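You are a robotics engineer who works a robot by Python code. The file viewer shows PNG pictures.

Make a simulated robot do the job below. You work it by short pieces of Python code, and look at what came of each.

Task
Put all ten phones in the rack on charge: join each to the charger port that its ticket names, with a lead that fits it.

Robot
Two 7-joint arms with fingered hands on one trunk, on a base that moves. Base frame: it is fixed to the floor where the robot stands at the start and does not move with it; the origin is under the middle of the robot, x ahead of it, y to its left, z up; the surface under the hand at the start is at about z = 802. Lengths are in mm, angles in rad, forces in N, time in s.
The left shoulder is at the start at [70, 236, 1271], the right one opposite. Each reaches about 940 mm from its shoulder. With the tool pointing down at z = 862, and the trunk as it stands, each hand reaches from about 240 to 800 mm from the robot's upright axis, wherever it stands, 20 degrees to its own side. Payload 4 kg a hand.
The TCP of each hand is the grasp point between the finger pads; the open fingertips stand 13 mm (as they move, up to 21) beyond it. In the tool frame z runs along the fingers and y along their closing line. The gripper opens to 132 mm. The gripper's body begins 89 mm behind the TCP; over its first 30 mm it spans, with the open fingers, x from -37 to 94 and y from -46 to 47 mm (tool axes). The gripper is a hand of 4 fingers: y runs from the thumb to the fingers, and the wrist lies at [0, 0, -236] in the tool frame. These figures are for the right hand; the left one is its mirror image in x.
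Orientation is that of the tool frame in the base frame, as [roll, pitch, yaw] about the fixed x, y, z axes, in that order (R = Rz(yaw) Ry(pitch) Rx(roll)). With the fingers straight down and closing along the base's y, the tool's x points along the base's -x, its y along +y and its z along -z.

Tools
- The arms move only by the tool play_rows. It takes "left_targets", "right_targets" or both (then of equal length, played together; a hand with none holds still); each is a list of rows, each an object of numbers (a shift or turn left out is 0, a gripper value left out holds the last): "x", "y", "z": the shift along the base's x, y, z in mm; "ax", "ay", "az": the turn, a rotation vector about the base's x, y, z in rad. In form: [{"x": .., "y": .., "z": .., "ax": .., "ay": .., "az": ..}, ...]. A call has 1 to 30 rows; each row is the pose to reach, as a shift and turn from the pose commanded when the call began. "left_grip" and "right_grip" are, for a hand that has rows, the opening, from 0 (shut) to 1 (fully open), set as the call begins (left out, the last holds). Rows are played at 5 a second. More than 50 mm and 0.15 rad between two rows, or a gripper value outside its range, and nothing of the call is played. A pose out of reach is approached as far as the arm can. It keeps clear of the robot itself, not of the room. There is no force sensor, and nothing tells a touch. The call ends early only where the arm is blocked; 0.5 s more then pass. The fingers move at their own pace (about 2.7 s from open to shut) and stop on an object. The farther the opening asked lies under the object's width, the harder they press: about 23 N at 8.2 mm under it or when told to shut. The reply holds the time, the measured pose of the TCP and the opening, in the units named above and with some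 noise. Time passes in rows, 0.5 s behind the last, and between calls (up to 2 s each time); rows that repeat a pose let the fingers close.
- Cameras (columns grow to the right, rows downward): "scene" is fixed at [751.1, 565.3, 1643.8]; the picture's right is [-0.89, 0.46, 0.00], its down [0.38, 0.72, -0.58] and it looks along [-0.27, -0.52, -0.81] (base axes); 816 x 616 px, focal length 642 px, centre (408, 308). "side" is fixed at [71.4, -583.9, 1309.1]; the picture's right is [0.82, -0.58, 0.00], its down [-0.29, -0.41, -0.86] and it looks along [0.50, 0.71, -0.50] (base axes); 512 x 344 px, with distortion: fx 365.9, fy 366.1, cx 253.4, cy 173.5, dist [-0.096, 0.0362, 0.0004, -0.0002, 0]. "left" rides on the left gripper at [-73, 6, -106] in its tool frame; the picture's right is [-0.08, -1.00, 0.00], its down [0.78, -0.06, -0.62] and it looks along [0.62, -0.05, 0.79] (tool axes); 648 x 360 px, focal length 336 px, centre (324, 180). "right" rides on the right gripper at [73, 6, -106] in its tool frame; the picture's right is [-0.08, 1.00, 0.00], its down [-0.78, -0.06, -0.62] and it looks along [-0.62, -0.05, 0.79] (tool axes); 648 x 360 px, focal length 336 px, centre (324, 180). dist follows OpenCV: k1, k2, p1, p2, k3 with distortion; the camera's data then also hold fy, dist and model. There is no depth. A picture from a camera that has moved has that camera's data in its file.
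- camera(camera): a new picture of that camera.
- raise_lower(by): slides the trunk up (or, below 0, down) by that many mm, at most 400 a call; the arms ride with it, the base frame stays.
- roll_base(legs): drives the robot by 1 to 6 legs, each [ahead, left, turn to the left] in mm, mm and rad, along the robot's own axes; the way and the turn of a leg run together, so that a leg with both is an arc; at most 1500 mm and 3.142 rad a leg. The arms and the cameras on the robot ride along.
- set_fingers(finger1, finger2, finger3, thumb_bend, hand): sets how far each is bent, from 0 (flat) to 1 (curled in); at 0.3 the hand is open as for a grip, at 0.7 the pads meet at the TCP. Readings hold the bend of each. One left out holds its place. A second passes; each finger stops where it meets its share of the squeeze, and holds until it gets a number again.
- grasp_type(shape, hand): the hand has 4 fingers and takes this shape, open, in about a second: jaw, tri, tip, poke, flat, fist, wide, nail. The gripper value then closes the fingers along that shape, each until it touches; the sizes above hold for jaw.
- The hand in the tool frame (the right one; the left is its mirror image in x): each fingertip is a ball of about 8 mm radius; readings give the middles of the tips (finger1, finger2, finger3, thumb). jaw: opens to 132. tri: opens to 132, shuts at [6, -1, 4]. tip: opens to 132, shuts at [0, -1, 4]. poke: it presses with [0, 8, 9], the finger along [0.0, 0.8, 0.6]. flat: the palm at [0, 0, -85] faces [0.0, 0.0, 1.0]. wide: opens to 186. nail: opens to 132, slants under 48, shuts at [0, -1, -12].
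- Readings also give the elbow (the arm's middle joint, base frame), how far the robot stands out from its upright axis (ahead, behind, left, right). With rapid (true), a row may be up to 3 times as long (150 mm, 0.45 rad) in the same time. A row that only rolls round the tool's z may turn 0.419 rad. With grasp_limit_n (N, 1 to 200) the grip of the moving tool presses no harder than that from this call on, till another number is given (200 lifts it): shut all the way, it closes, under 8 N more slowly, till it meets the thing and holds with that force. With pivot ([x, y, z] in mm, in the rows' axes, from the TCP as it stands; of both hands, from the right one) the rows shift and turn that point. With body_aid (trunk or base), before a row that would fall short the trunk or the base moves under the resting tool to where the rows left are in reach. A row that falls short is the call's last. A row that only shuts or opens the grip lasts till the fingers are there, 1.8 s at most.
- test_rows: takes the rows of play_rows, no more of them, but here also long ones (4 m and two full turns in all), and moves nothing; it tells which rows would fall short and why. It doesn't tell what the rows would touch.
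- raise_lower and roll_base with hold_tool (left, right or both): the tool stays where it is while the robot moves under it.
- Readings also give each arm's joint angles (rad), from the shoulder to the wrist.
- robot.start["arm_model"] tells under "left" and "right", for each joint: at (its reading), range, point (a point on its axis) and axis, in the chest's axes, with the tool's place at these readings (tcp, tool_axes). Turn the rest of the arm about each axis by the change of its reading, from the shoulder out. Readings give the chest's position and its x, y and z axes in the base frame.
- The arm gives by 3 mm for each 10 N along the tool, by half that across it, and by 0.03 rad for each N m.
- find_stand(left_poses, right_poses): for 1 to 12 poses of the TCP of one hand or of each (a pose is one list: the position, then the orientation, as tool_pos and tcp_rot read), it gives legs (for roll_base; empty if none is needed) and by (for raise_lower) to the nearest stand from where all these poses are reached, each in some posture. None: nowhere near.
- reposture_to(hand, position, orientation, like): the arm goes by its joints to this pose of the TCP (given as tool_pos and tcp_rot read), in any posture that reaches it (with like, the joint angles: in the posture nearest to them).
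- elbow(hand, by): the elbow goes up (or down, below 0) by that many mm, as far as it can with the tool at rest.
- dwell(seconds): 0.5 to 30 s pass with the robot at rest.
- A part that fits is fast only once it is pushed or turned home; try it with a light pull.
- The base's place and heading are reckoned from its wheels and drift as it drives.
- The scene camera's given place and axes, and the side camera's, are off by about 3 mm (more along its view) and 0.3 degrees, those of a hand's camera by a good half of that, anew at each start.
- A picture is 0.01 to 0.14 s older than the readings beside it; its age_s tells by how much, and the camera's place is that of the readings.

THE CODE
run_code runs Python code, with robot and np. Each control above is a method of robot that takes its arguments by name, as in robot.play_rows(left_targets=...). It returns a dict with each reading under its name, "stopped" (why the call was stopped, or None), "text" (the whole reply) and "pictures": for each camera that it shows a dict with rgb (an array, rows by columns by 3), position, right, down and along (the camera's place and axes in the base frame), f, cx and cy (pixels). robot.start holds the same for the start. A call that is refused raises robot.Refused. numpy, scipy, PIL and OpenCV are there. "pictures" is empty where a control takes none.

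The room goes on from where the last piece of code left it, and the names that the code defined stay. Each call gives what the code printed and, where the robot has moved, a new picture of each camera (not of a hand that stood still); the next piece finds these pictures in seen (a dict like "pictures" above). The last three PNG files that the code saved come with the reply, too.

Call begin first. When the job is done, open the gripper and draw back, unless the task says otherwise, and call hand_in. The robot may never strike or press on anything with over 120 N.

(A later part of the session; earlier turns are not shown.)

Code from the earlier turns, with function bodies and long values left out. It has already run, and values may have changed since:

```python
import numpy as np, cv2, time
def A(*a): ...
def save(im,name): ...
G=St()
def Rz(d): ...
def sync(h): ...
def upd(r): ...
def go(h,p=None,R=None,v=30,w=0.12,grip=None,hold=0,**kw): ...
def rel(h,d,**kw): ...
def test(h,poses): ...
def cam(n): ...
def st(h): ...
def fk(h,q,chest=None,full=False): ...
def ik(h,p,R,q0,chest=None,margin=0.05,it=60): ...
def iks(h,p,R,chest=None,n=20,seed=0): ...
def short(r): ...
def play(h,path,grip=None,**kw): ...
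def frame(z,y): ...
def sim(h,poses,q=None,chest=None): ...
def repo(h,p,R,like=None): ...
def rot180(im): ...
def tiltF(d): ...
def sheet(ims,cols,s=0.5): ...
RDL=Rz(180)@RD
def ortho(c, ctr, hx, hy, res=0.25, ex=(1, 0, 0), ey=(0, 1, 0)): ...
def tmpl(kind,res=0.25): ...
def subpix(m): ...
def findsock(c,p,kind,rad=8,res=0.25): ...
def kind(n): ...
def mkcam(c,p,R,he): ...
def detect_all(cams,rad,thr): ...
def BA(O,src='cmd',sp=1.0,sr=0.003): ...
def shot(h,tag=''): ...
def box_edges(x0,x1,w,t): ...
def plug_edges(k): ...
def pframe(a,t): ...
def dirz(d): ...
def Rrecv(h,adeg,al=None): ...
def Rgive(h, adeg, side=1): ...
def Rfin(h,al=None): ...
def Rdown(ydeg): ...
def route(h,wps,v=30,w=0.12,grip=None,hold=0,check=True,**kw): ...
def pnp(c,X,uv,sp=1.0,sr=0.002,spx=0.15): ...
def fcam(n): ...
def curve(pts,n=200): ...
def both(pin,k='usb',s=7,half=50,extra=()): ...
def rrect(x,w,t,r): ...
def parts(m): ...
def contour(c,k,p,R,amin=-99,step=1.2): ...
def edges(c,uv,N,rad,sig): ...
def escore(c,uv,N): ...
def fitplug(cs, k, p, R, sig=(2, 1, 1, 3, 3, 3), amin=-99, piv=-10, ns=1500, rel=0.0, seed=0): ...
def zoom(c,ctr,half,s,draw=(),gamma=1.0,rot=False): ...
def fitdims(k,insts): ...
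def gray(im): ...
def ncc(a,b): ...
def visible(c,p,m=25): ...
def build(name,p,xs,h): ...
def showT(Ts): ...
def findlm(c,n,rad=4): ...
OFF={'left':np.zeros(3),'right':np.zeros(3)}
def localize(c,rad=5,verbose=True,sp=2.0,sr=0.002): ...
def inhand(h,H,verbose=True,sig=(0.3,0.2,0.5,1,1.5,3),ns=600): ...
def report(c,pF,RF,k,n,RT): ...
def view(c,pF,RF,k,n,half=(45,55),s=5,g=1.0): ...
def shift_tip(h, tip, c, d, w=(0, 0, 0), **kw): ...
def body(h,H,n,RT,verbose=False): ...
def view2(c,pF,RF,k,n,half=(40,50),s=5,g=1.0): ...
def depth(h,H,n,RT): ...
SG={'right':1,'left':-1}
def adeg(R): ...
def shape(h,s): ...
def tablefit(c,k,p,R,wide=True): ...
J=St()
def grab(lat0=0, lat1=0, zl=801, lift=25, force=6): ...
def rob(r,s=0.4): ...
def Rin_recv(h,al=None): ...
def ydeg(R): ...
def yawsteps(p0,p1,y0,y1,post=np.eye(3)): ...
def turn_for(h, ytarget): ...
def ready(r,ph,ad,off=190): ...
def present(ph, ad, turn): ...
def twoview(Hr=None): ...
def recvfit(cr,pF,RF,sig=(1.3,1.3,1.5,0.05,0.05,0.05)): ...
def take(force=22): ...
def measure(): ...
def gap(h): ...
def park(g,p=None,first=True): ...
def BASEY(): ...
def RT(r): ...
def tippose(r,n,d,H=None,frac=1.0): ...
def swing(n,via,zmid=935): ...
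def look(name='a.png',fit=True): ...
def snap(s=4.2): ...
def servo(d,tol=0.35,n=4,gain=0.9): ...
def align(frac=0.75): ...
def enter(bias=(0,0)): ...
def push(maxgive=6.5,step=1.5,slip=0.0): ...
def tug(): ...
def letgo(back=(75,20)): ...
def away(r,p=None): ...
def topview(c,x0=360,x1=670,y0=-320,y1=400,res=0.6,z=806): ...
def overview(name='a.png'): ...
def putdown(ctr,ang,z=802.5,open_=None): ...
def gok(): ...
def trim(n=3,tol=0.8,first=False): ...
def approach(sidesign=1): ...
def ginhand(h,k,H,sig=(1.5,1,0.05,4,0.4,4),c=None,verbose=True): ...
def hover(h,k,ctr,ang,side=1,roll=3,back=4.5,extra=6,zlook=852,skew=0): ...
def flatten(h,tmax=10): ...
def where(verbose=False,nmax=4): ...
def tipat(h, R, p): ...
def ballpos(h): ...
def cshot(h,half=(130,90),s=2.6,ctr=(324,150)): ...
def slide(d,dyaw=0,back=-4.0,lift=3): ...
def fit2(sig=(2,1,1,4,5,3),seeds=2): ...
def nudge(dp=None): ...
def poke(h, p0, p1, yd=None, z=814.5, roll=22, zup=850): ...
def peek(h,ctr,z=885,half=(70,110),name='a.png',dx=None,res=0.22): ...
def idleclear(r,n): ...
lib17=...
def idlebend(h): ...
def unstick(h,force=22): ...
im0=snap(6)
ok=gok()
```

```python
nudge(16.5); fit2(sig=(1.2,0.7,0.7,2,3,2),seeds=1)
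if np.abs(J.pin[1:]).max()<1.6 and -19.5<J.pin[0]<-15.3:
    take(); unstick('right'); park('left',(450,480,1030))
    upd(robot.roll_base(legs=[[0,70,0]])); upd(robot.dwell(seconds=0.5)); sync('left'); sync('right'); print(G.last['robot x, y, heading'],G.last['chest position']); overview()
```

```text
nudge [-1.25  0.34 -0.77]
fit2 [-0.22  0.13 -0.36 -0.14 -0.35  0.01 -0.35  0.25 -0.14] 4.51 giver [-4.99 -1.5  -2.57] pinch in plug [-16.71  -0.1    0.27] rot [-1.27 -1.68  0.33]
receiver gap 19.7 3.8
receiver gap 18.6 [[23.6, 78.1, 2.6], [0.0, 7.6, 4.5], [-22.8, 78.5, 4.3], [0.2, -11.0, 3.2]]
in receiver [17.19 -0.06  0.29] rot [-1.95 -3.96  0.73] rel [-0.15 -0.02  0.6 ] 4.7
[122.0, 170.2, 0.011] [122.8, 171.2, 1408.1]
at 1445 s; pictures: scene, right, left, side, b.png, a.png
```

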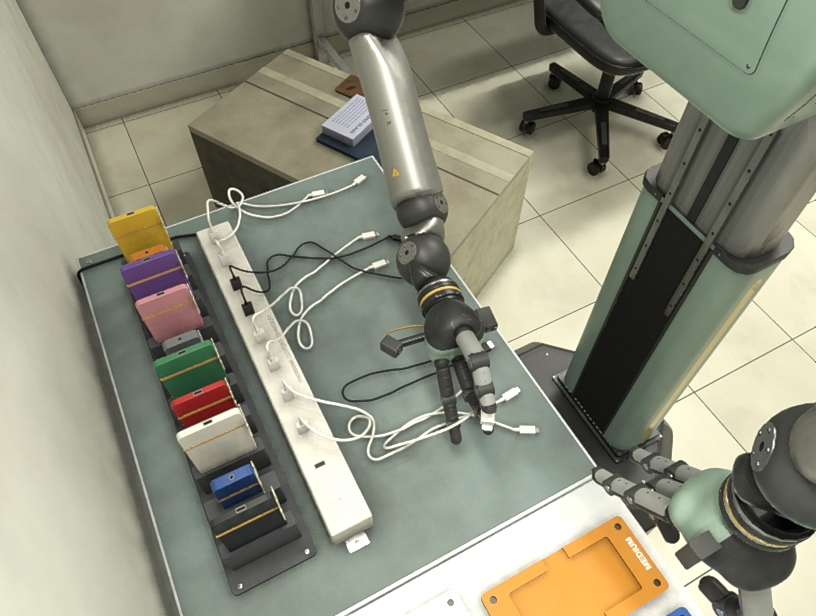

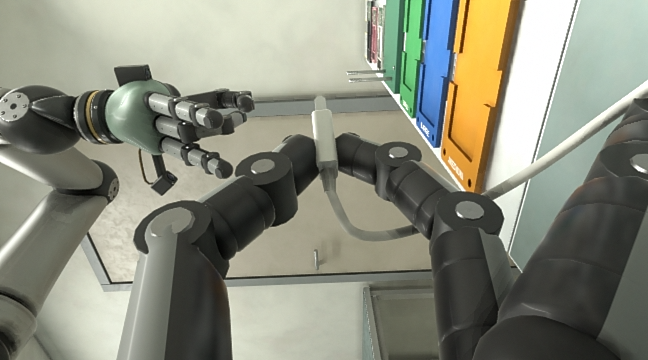

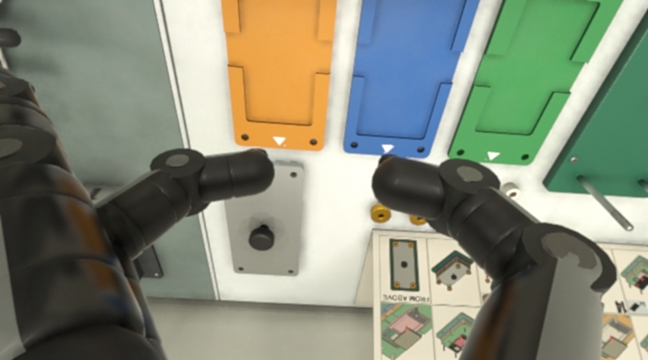

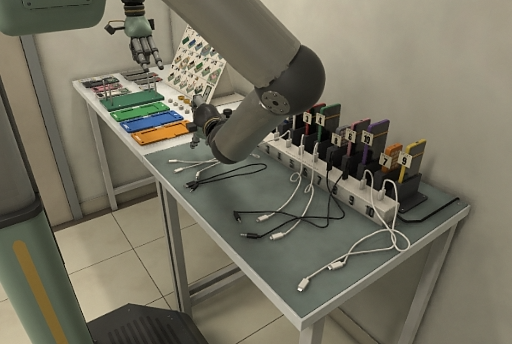

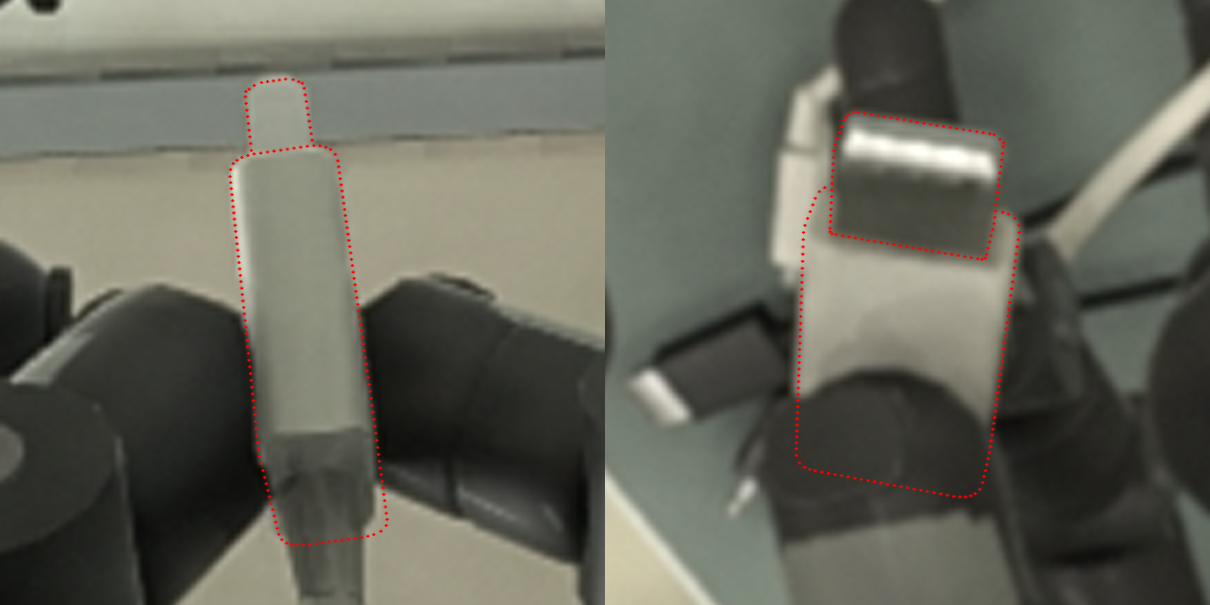

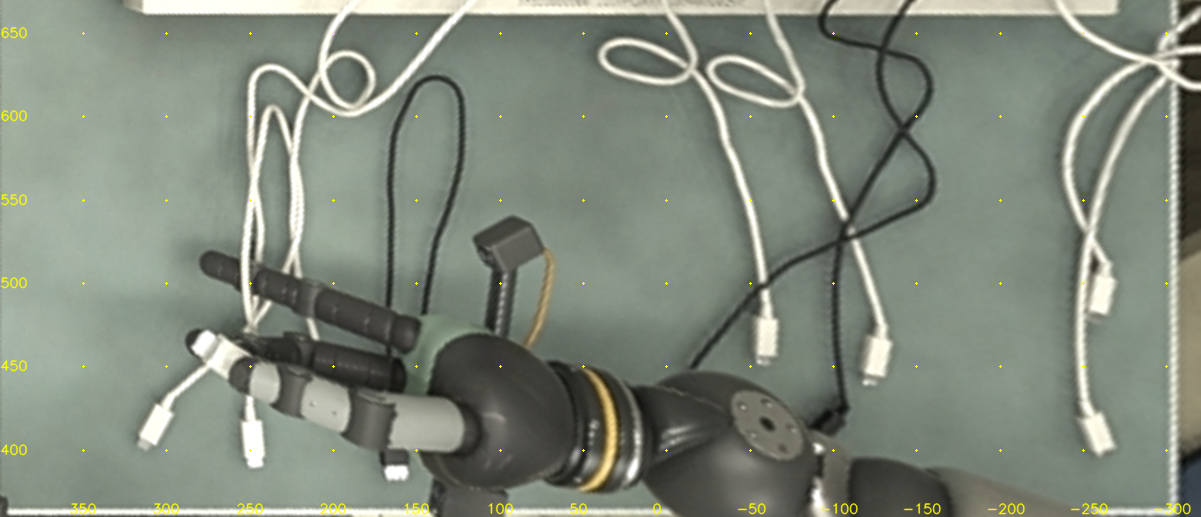

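```python
swing('P2',[(-6,50,40)]); c=J.c
if c['n']>=2:
    OFF['right']=c['loc'][0]-c['tool'][0]; OFF['left']=OFF['right'].copy(); print(OFF); J.H=J.Hn
    for v in [(-2,45,12),(-2,0,10)]: go('right',*tippose('right','P2',v,frac=0.7),v=7)
    go('right',hold=1); look()
save(cv2.resize(J.c['rgb'][::-1,::-1],None,fx=2,fy=2,interpolation=cv2.INTER_CUBIC),'c.png')
```

```text
loc P1:0.1 P2:0.0 blue:0.3 Tblack:0.0 Tred:0.1 d [1.33 3.52 0.15] [-0.01  0.03  0.09]
fit [-0.    0.   -0.01  0.7  -1.77 -1.93] 6.16
tip-socket [-7.16 50.61 39.97] tilt [-3.13  1.93 -0.73]
{'left': array([1.33, 3.52, 0.15]), 'right': array([1.33, 3.52, 0.15])}
loc P1:0.1 D4:0.1 Tblue:0.2 d [-0.06  4.53  0.68] [ 0.08 -0.06 -0.08]
fit [-0.01  0.    0.04  0.46  0.01  1.  ] 5.79
tip-socket [-3.36 -1.24  9.73] tilt [-1.84 -1.06 -0.71]
at 1462 s; pictures: scene, right, side, a.png, c.png
```

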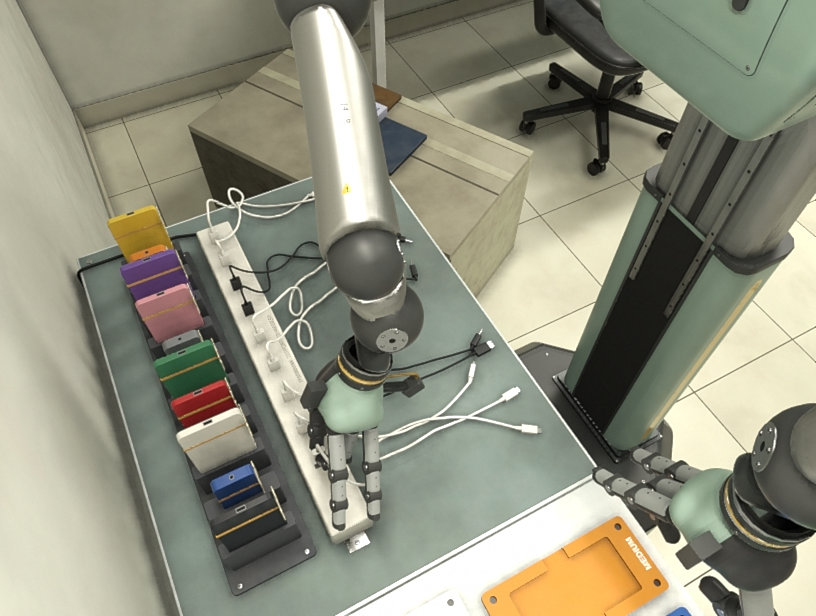

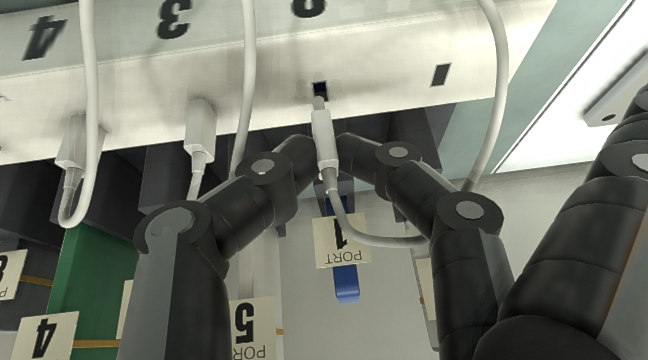

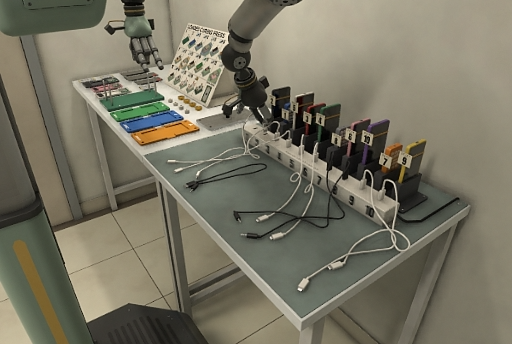

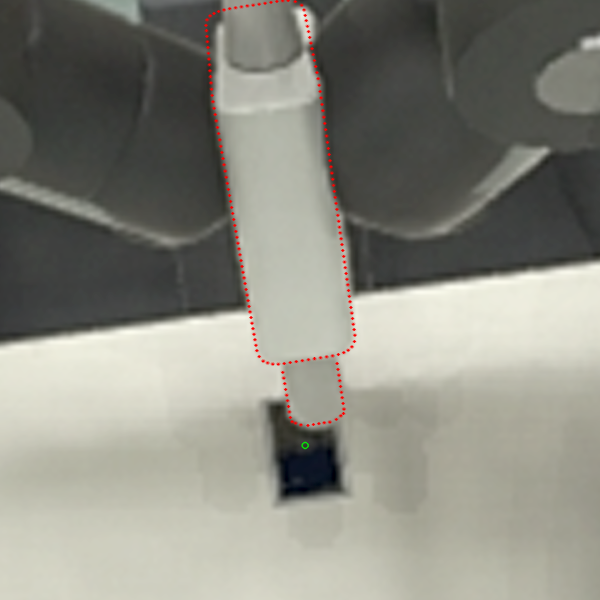

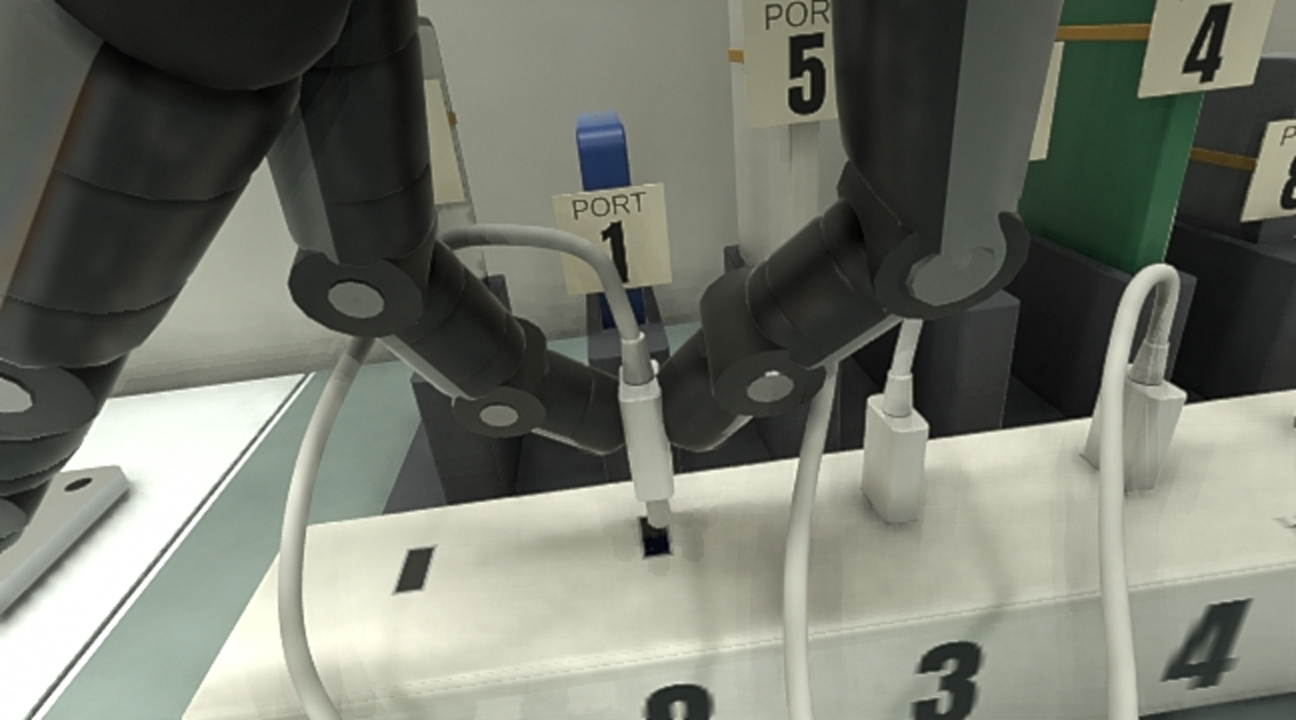

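```python
lib17+=r'''
def seat(yaw=2.5,maxgive=9.5):
    r=J.r
    if not(J.e[2]<-0.9 and (J.lag-J.b0)[2]<1.9): print('not in the mouth'); return False
    if yaw: shift_tip(r,J.tip,J.c,(-0.2,-0.3*SG[r],0),(0,0,yaw*SG[r]),v=1,w=0.01,hold=2); where()
    ok=push(maxgive=maxgive); print('seated',ok)
    return ok and tug()<1.2
'''
exec(lib17); open('lib17.py','w').write(lib17)
align(); enter(bias=(-0.2,0))
if seat(): letgo(); away('right',(480,-60,1020)); overview()
```

```text
loc P1:0.2 D3:0.2 Tblue:0.2 d [-0.12  3.14  0.01] [ 0.03 -0.03 -0.05]
fit [-0.01  0.01  0.05  0.35  0.02 -0.1 ] 5.76
tip-socket [-3.08 -0.11  4.72] tilt [-1.55  0.25 -0.44]
at [-1.86 -0.3   1.68] lag [-0.03  2.46  0.5 ] n 3
at [-0.01  0.16  0.17] lag [-0.02  2.58  0.77] n 3
in  [ 0.24  0.03 -1.08] give [0.17 0.11 1.02]
push [ 0.21 -0.13 -1.64] give 2.0
push [ 0.2  -0.16 -2.3 ] give 2.8
push [-0.39 -0.59 -3.49] give 3.1
push [-0.83 -0.24 -4.08] give 4.0
push [-0.17  0.08 -4.97] give 4.6
push [ 0.19 -0.13 -7.  ] give 4.1
push [-0.22 -0.14 -8.01] give 4.6
push [ 0.4  -0.01 -9.03] give 5.1
push [-0.06 -0.02 -9.68] give 5.9
push [ 0.07  0.06 -9.98] give 7.1
relaxed [-0.32 -0.1  -8.99] give [-0.18 -0.04  1.  ]
seated True
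tug: rose 0.51 give [-0.27 -0.15 -0.48]
at 1489 s; pictures: scene, right, side, b.png, c.png, a.png
```

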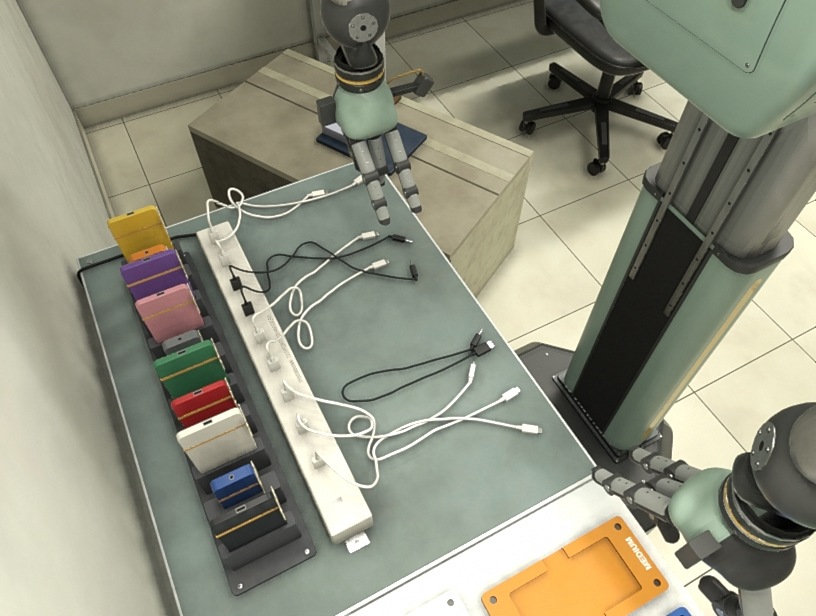

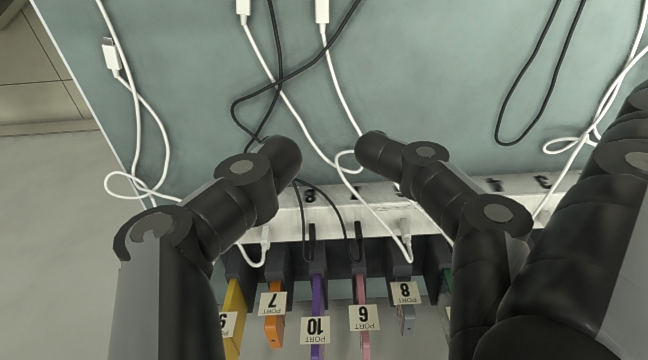

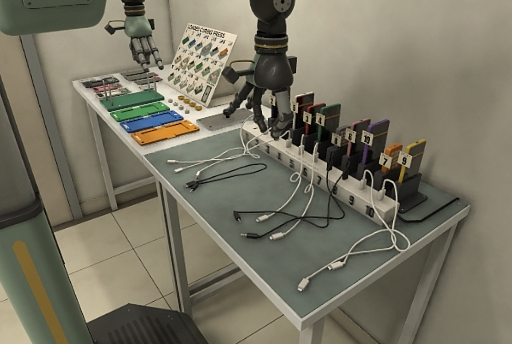

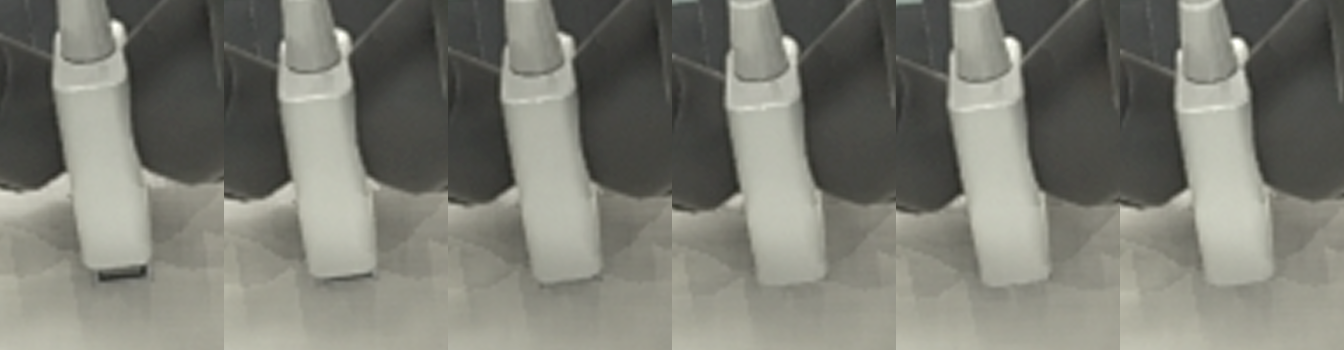

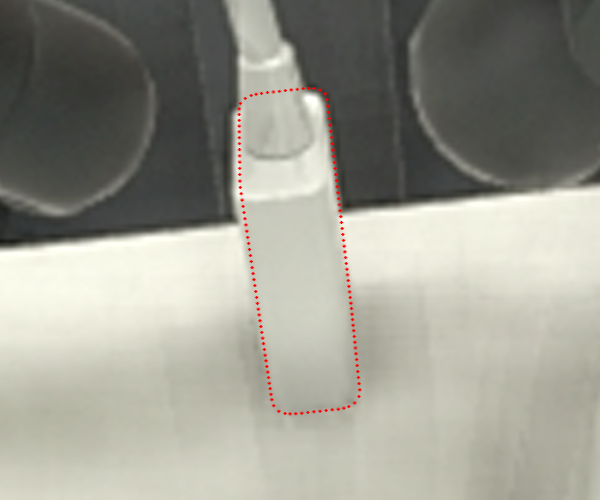

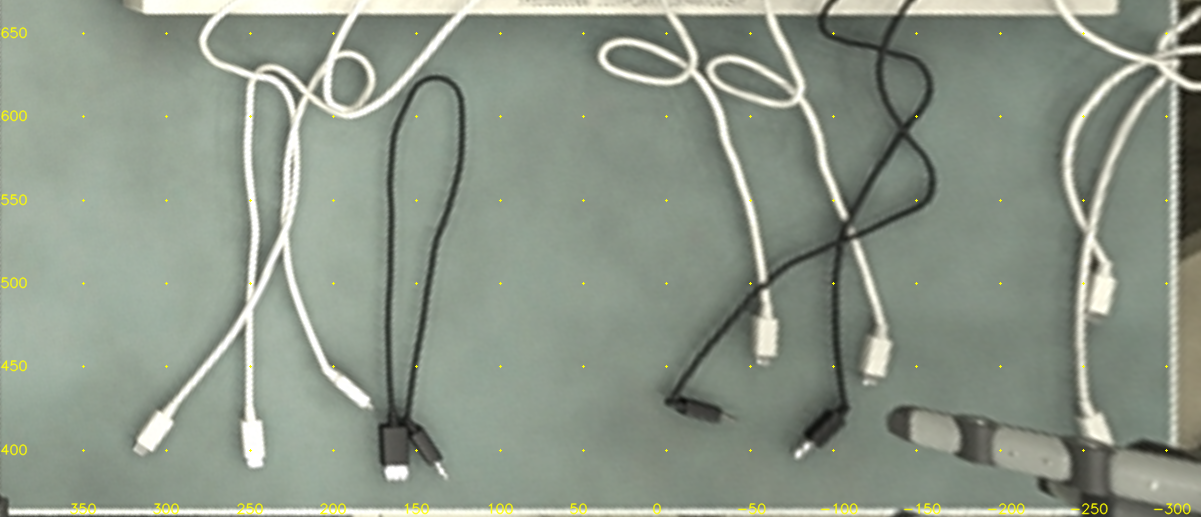

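```python
c=peek('left',(415,165),z=870,dx=-20,half=(55,80),res=0.16)
for k,p,a in [('usb',(391,160),182),('pin',(395,136),215)]:
    p,R,x,s=tablefit(c,k,A(*p,804),pframe(dirz(a),[0,0,1])); print(k,p,adeg(R),s)
```

```text
usb [389.52 160.37 804.49] 182.2061447284639 5.069663773298766
pin [392.23 137.21 804.98] 211.92843267503255 4.459502514554197
at 1495 s; pictures: scene, left, side, a.png
```

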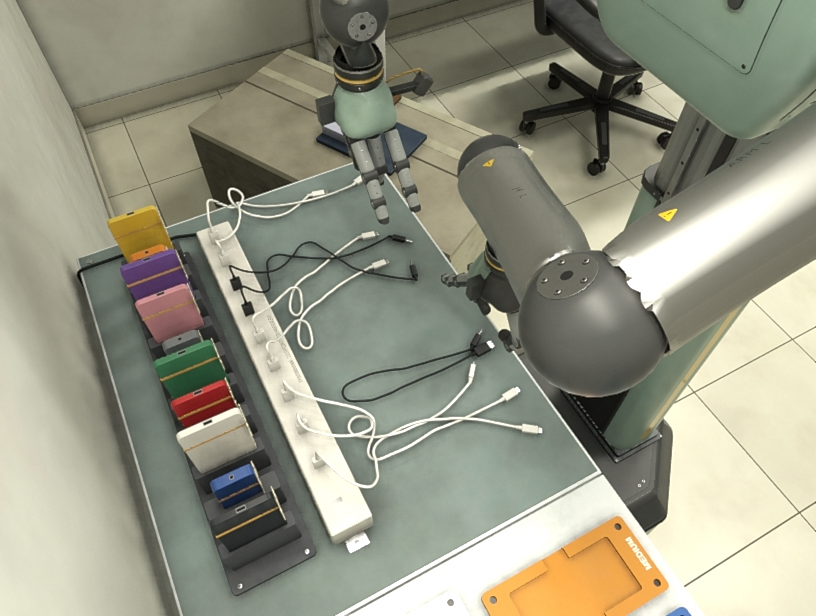

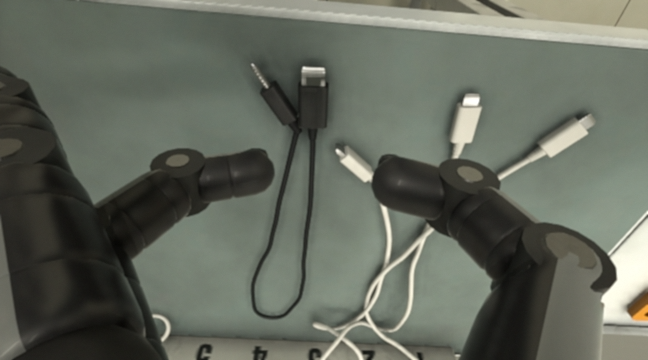

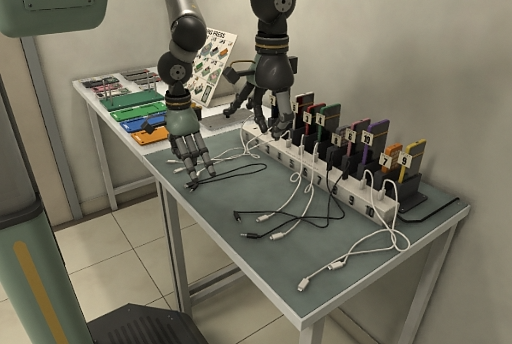

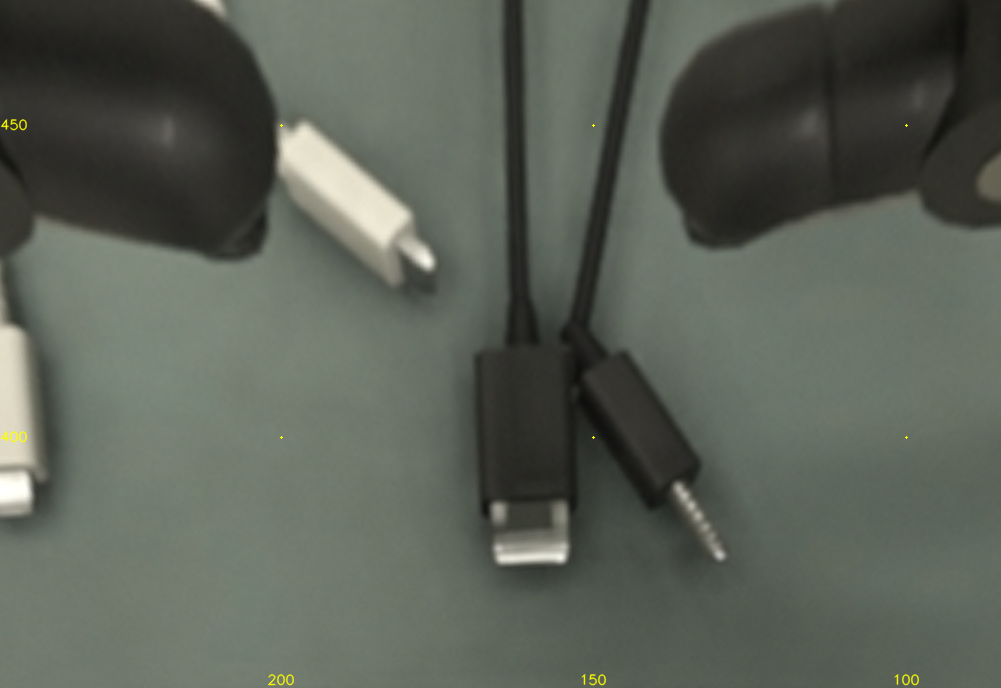

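```python
poke('left',(393,147),(416,108),yd=-75)
route('left',[((380,160,885),RDL)],v=15)
hover('left','usb',(402,161),182,side=1,roll=4.5,back=4.5,extra=5)
```

```text
!! right_elbow: [427.4, -318.9, 1433.3]
left joints allow a turn about the tool's z of: [0.0, 0.0]
trunk travel left (down, up): [-887.0, 53.0]
robot x, y, heading: [122.0, 170.1, 0.009]
stands out: [433.0, 288.0, 309.0, 571.0]
chest position: [123.9, 167.5, 1408.4]
chest axes: [[1.0, 0.0043, -0.0031], [-0.0043, 1.0, 0.0017], [0.0031, -0.0017, 1.0]]
Traceback (most recent call last):
  File "code164", line 1, in <module>
    poke('left',(393,147),(416,108),yd=-75)
    ~~~~^^^^^^^^^^^^^^^^^^^^^^^^^^^^^^^^^^^
RuntimeError: move fell short or was stopped
at 1499 s; pictures: scene, left, side
```

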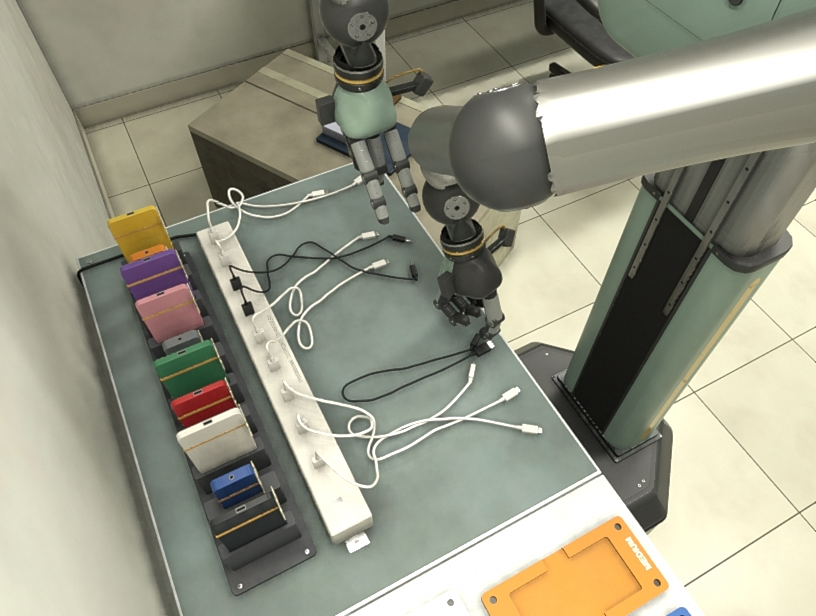

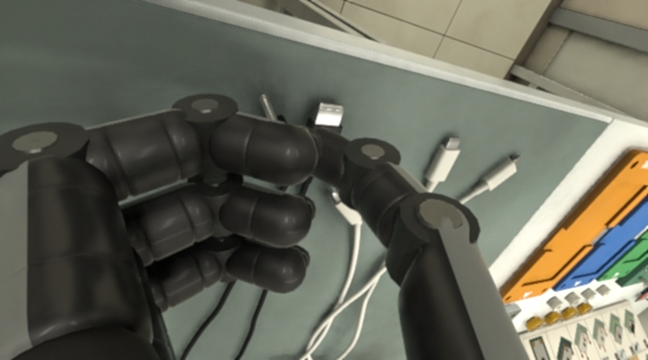

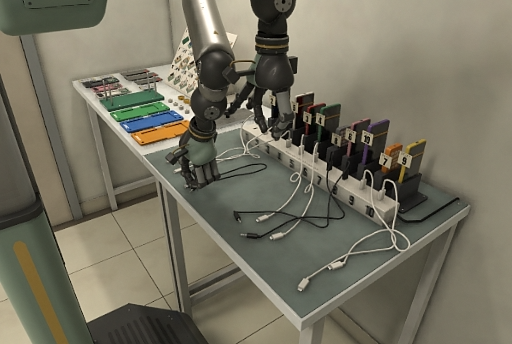

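```python
print(G.last['text'][:120]); st('left'); print(ballpos('left'))
route('left',[((400,175,870),RDL)],v=10)
poke('left',(393,149),(416,110),yd=-78,roll=9,z=814.3)
route('left',[((380,160,885),RDL)],v=15)
hover('left','usb',(402,161),182,side=1,roll=4.5,back=4.5,extra=5)
```

```text
t: 1498.9
left_tool_pos: [391.9, 147.3, 833.6]
left_tcp_rot: [-2.758, -0.002, 0.263]
left_width: 0.0
left_shape: poke
le
left p [391.9 147.3 833.6] err [0. 0. 0.] rerr [0. 0. 0.] w 0.0 q [1.283, -0.401, -2.313, 1.422, -1.243, 0.028, 2.149] elb [479.8, 248.0, 1297.4]
[391.52 148.75 829.89]
down [393.47 146.8  817.91]
!! right_elbow: [429.9, -320.6, 1432.8]
left joints allow a turn about the tool's z of: [5.061, -1.047]
trunk travel left (down, up): [-887.0, 53.0]
robot x, y, heading: [122.0, 170.1, 0.009]
stands out: [448.0, 288.0, 303.0, 571.0]
chest position: [123.2, 167.1, 1407.9]
chest axes: [[1.0, 0.0043, -0.0031], [-0.0043, 1.0, 0.0016], [0.0031, -0.0016, 1.0]]
Traceback (most recent call last):
  File "code165", line 3, in <module>
    poke('left',(393,149),(416,110),yd=-78,roll=9,z=814.3)
    ~~~~^^^^^^^^^^^^^^^^^^^^^^^^^^^^^^^^^^^^^^^^^^^^^^^^^^
RuntimeError: move fell short or was stopped
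at 1508 s; pictures: scene, left, side
```

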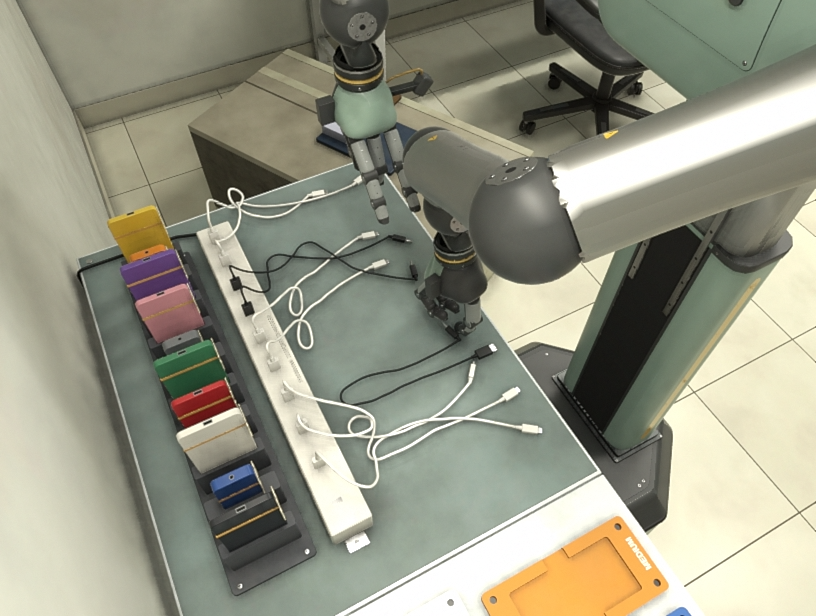

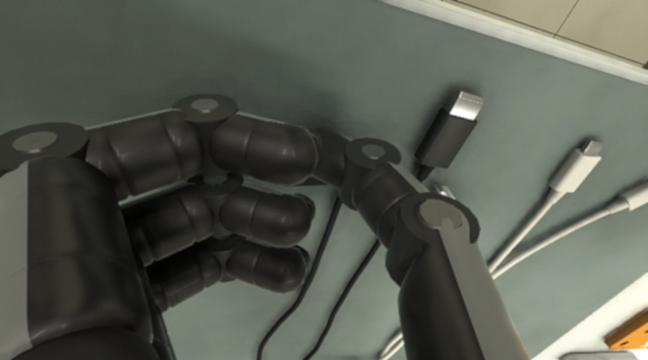

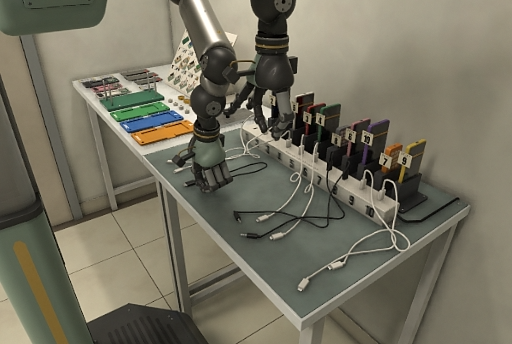

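```python
st('left'); print(ballpos('left'))
rel('left',(0,4,3),v=2); rel('left',(0,15,35),v=8)
route('left',[((385,170,885),RDL)],v=15)
hover('left','usb',(402,165),178,side=1,roll=4.5,back=4.5,extra=5)
```

```text
left p [413.3 112.9 817. ] err [0. 0. 0.] rerr [0. 0. 0.] w 0.0 q [1.189, -0.234, -2.154, 1.461, -1.197, -0.264, 1.965] elb [490.4, 301.1, 1267.5]
[412.95 113.64 813.28]
look [391.34 166.09 804.46] 177.97612230419935 4.77
hover [391.84 165.96 804.54] 178.07792045490746 4.47 [-0.5   0.09 -0.01  0.21 -0.26  0.1 ]
at 1518 s; pictures: scene, left, side, a.png
```

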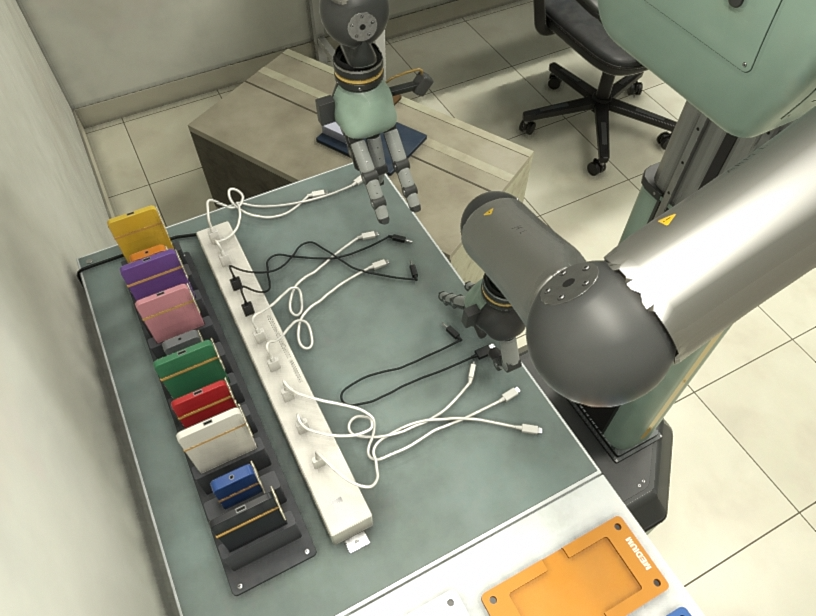

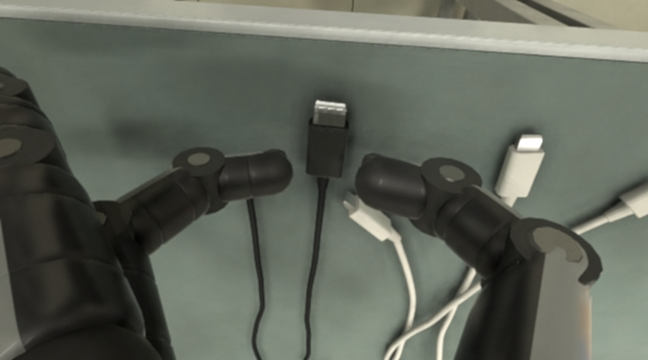

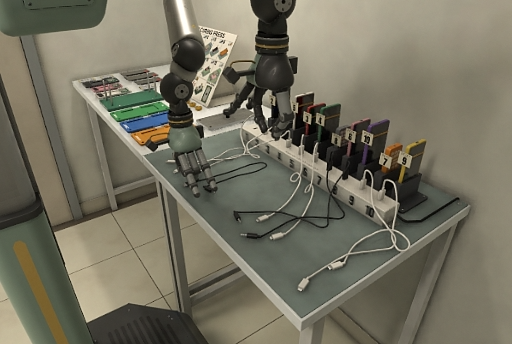

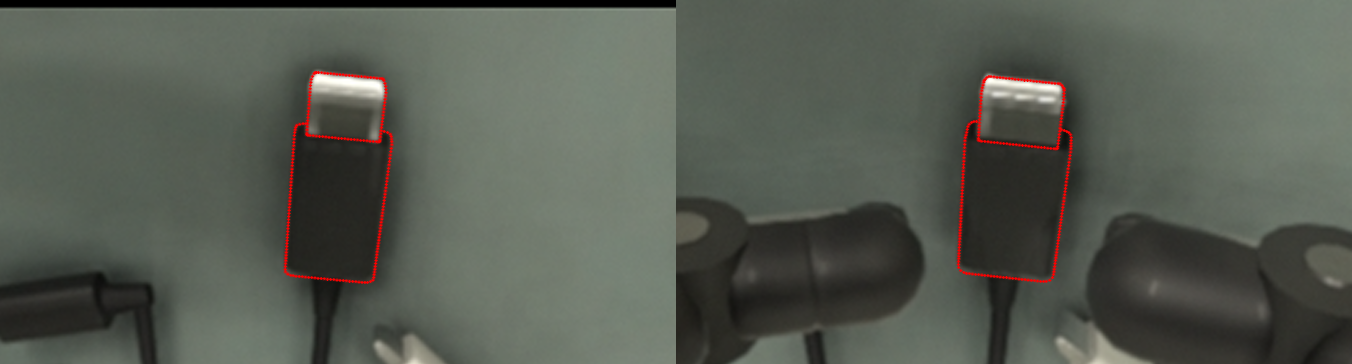

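```python
print(J.err); grab(); ok=gok(); print(ok)
if ok:
    ph=A(505,255,945); ready('right',ph,55); present(ph,55,-1); approach(); fit2()
```

```text
[ 2.26 -1.23  0.1 ]
landed z 801.2
closed 12.3 z 799.8
in giver [-3.74 -1.55 -2.09] rot [-4.26 -0.6  -1.13] 3.96 w 11.4
True
in giver [-3.37 -2.05 -2.16] rot [-0.16  0.02  0.3 ] 3.64 w 11.1
giver [-4.9  -1.85 -4.88] recv offset [-0.39  0.3   0.74] 4.91 dp 16.2 to go [16.39 -2.66  0.82]
giver [-4.9  -1.96 -4.9 ] recv offset [ 0.54 -0.37  0.15] 5.23 dp 16.2 to go [ 1.01  1.21 -0.5 ]
giver [-4.91 -1.91 -4.89] recv offset [ 0.82 -0.58  0.46] 5.26 dp 16.2 to go [0.57 0.75 0.59]
fit2 [-0.25 -0.02 -0.46  1.88 -0.24  0.36  0.44  1.52  0.87] 3.28 giver [-4.67 -1.98 -4.45] pinch in plug [-17.23  -1.71  -0.43] rot [ 0.39 -0.34  1.5 ]
at 1549 s; pictures: scene, right, left, side, b.png, a.png
```

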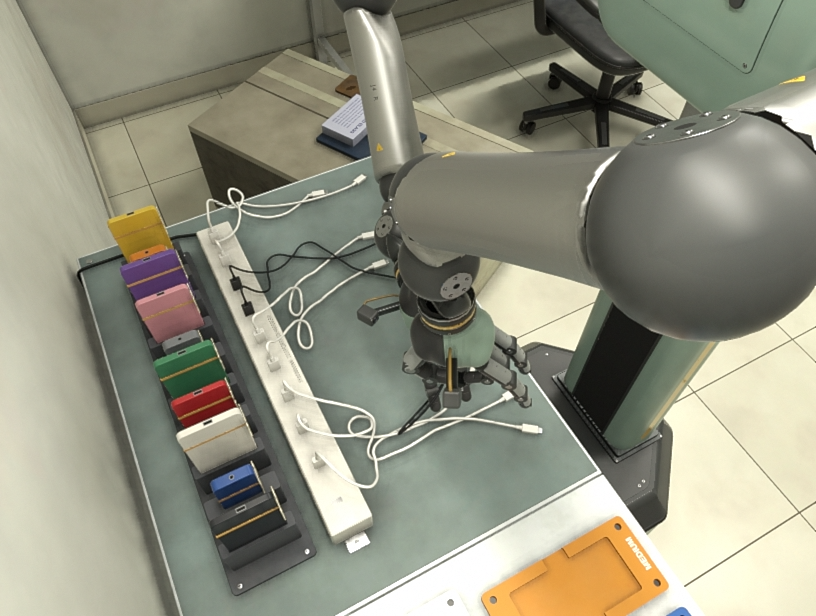

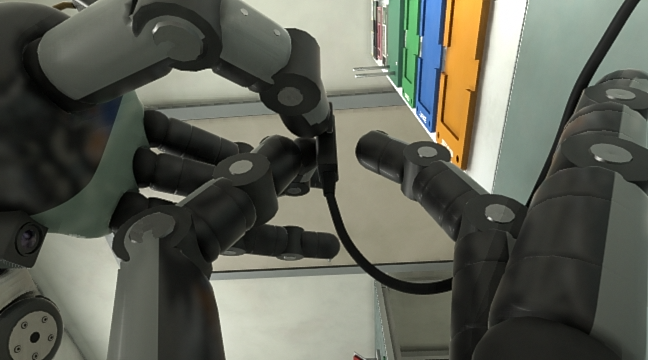

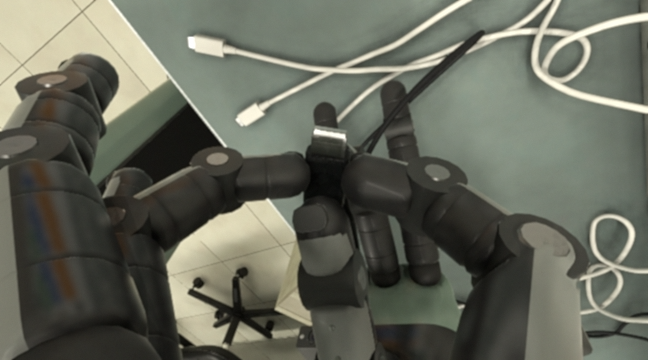

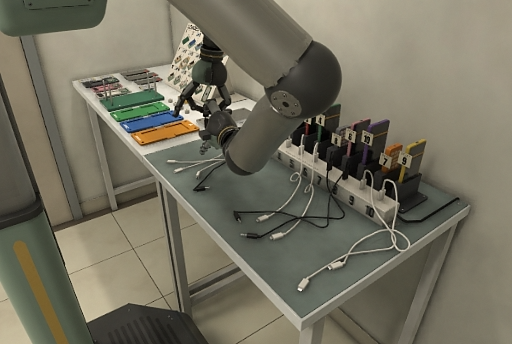

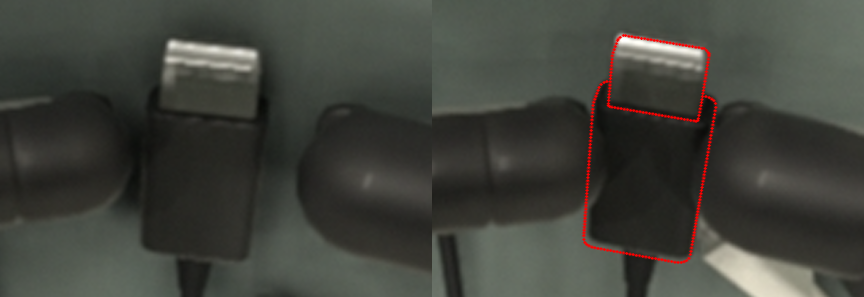

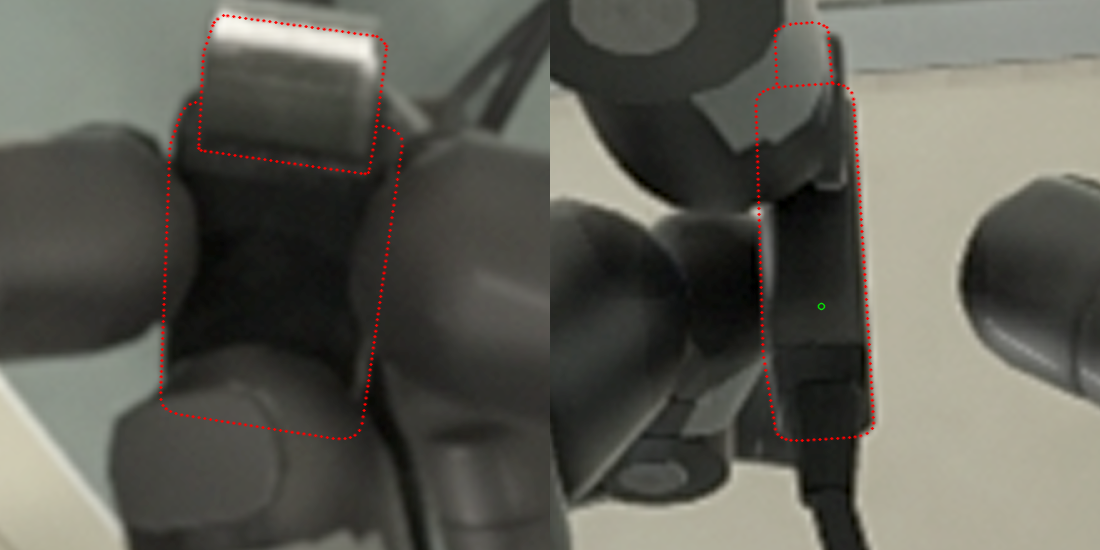

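```python
nudge(17.8); fit2(sig=(1.2,0.7,0.7,2,3,2),seeds=2)
```

```text
nudge [-0.57  1.71  0.43]
fit2 [ 1.81 -0.36  0.27 -0.1   0.13 -0.31 -0.35  1.02 -0.33] 3.95 giver [-6.47 -2.31 -4.8 ] pinch in plug [-18.23  -0.27   0.05] rot [ 0.28 -0.21  1.2 ]
at 1549 s; pictures: scene, side, a.png
```

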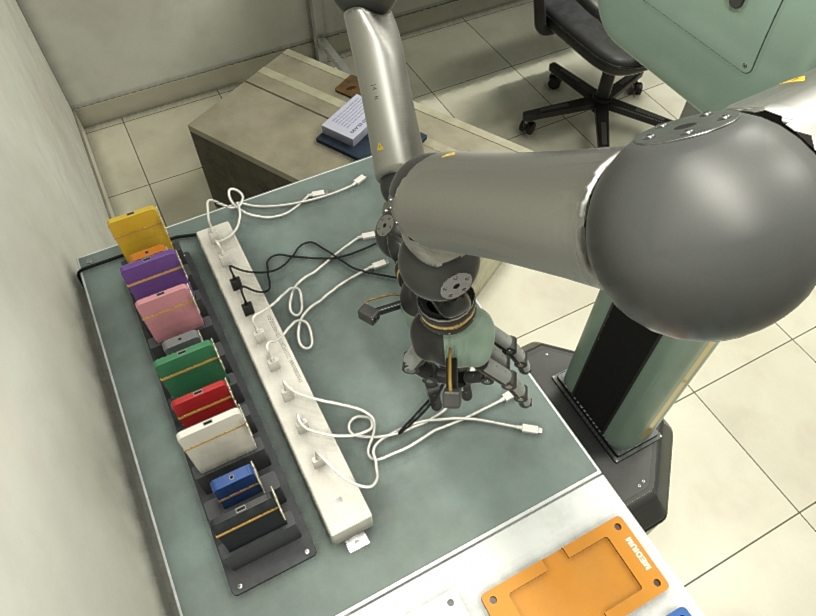

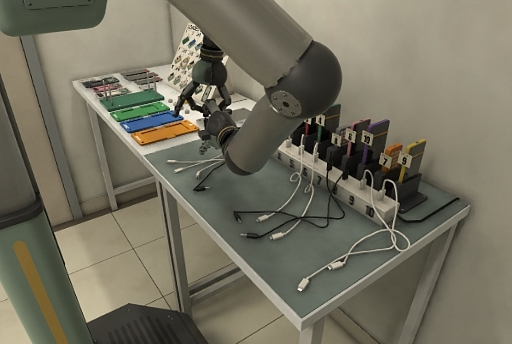

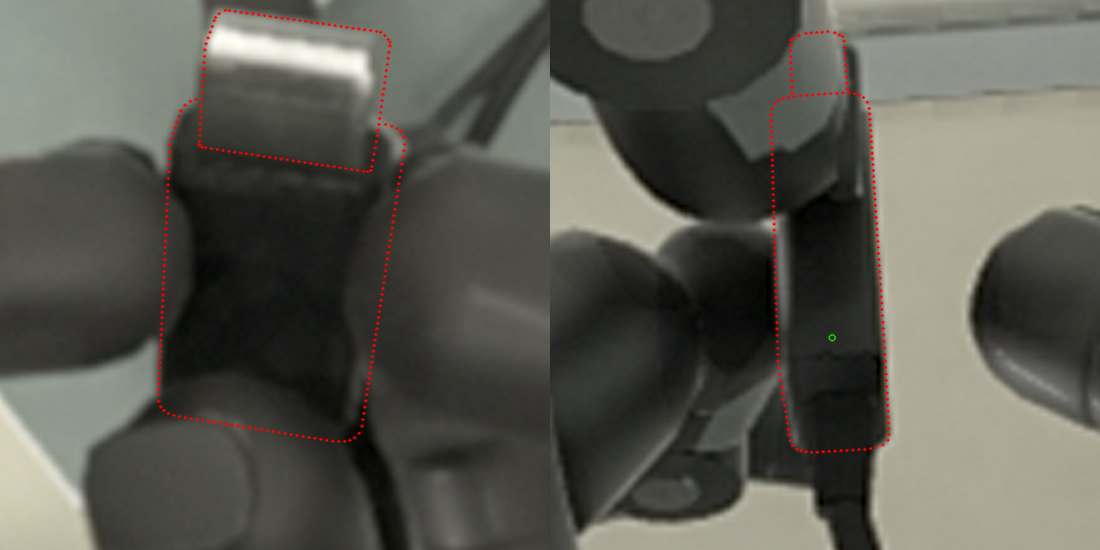

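```python
take(); unstick('right'); park('left',(430,570,1040))
swing('P1',[(-5,45,38),(-2,40,12),(-2,0,10)])
save(cv2.resize(J.c['rgb'][::-1,::-1],None,fx=2,fy=2,interpolation=cv2.INTER_CUBIC),'c.png')
```

```text
receiver gap 19.4 1.7
receiver gap 17.6 [[23.1, 89.7, -1.5], [-0.4, 8.0, 5.6], [-22.3, 77.3, 3.9], [-0.2, -9.6, 2.9]]
in receiver [17.72  1.14 -0.81] rot [ 0.37 -4.81  3.08] rel [-0.26 -0.41  0.6 ] 4.33
idle bend [0.13, 0.69, 0.0, 0.69]
loc D3:0.1 Tblack:0.2 Tred:0.2 d [0.17 3.78 0.46] [-0.01  0.05  0.08]
fit [ 0.    0.   -0.32 -1.47 -2.65 -0.89] 4.48
tip-socket [-3.54 -2.06 10.23] tilt [-4.37  0.8   1.24]
at 1586 s; pictures: scene, right, left, side, b.png, a.png, c.png
```

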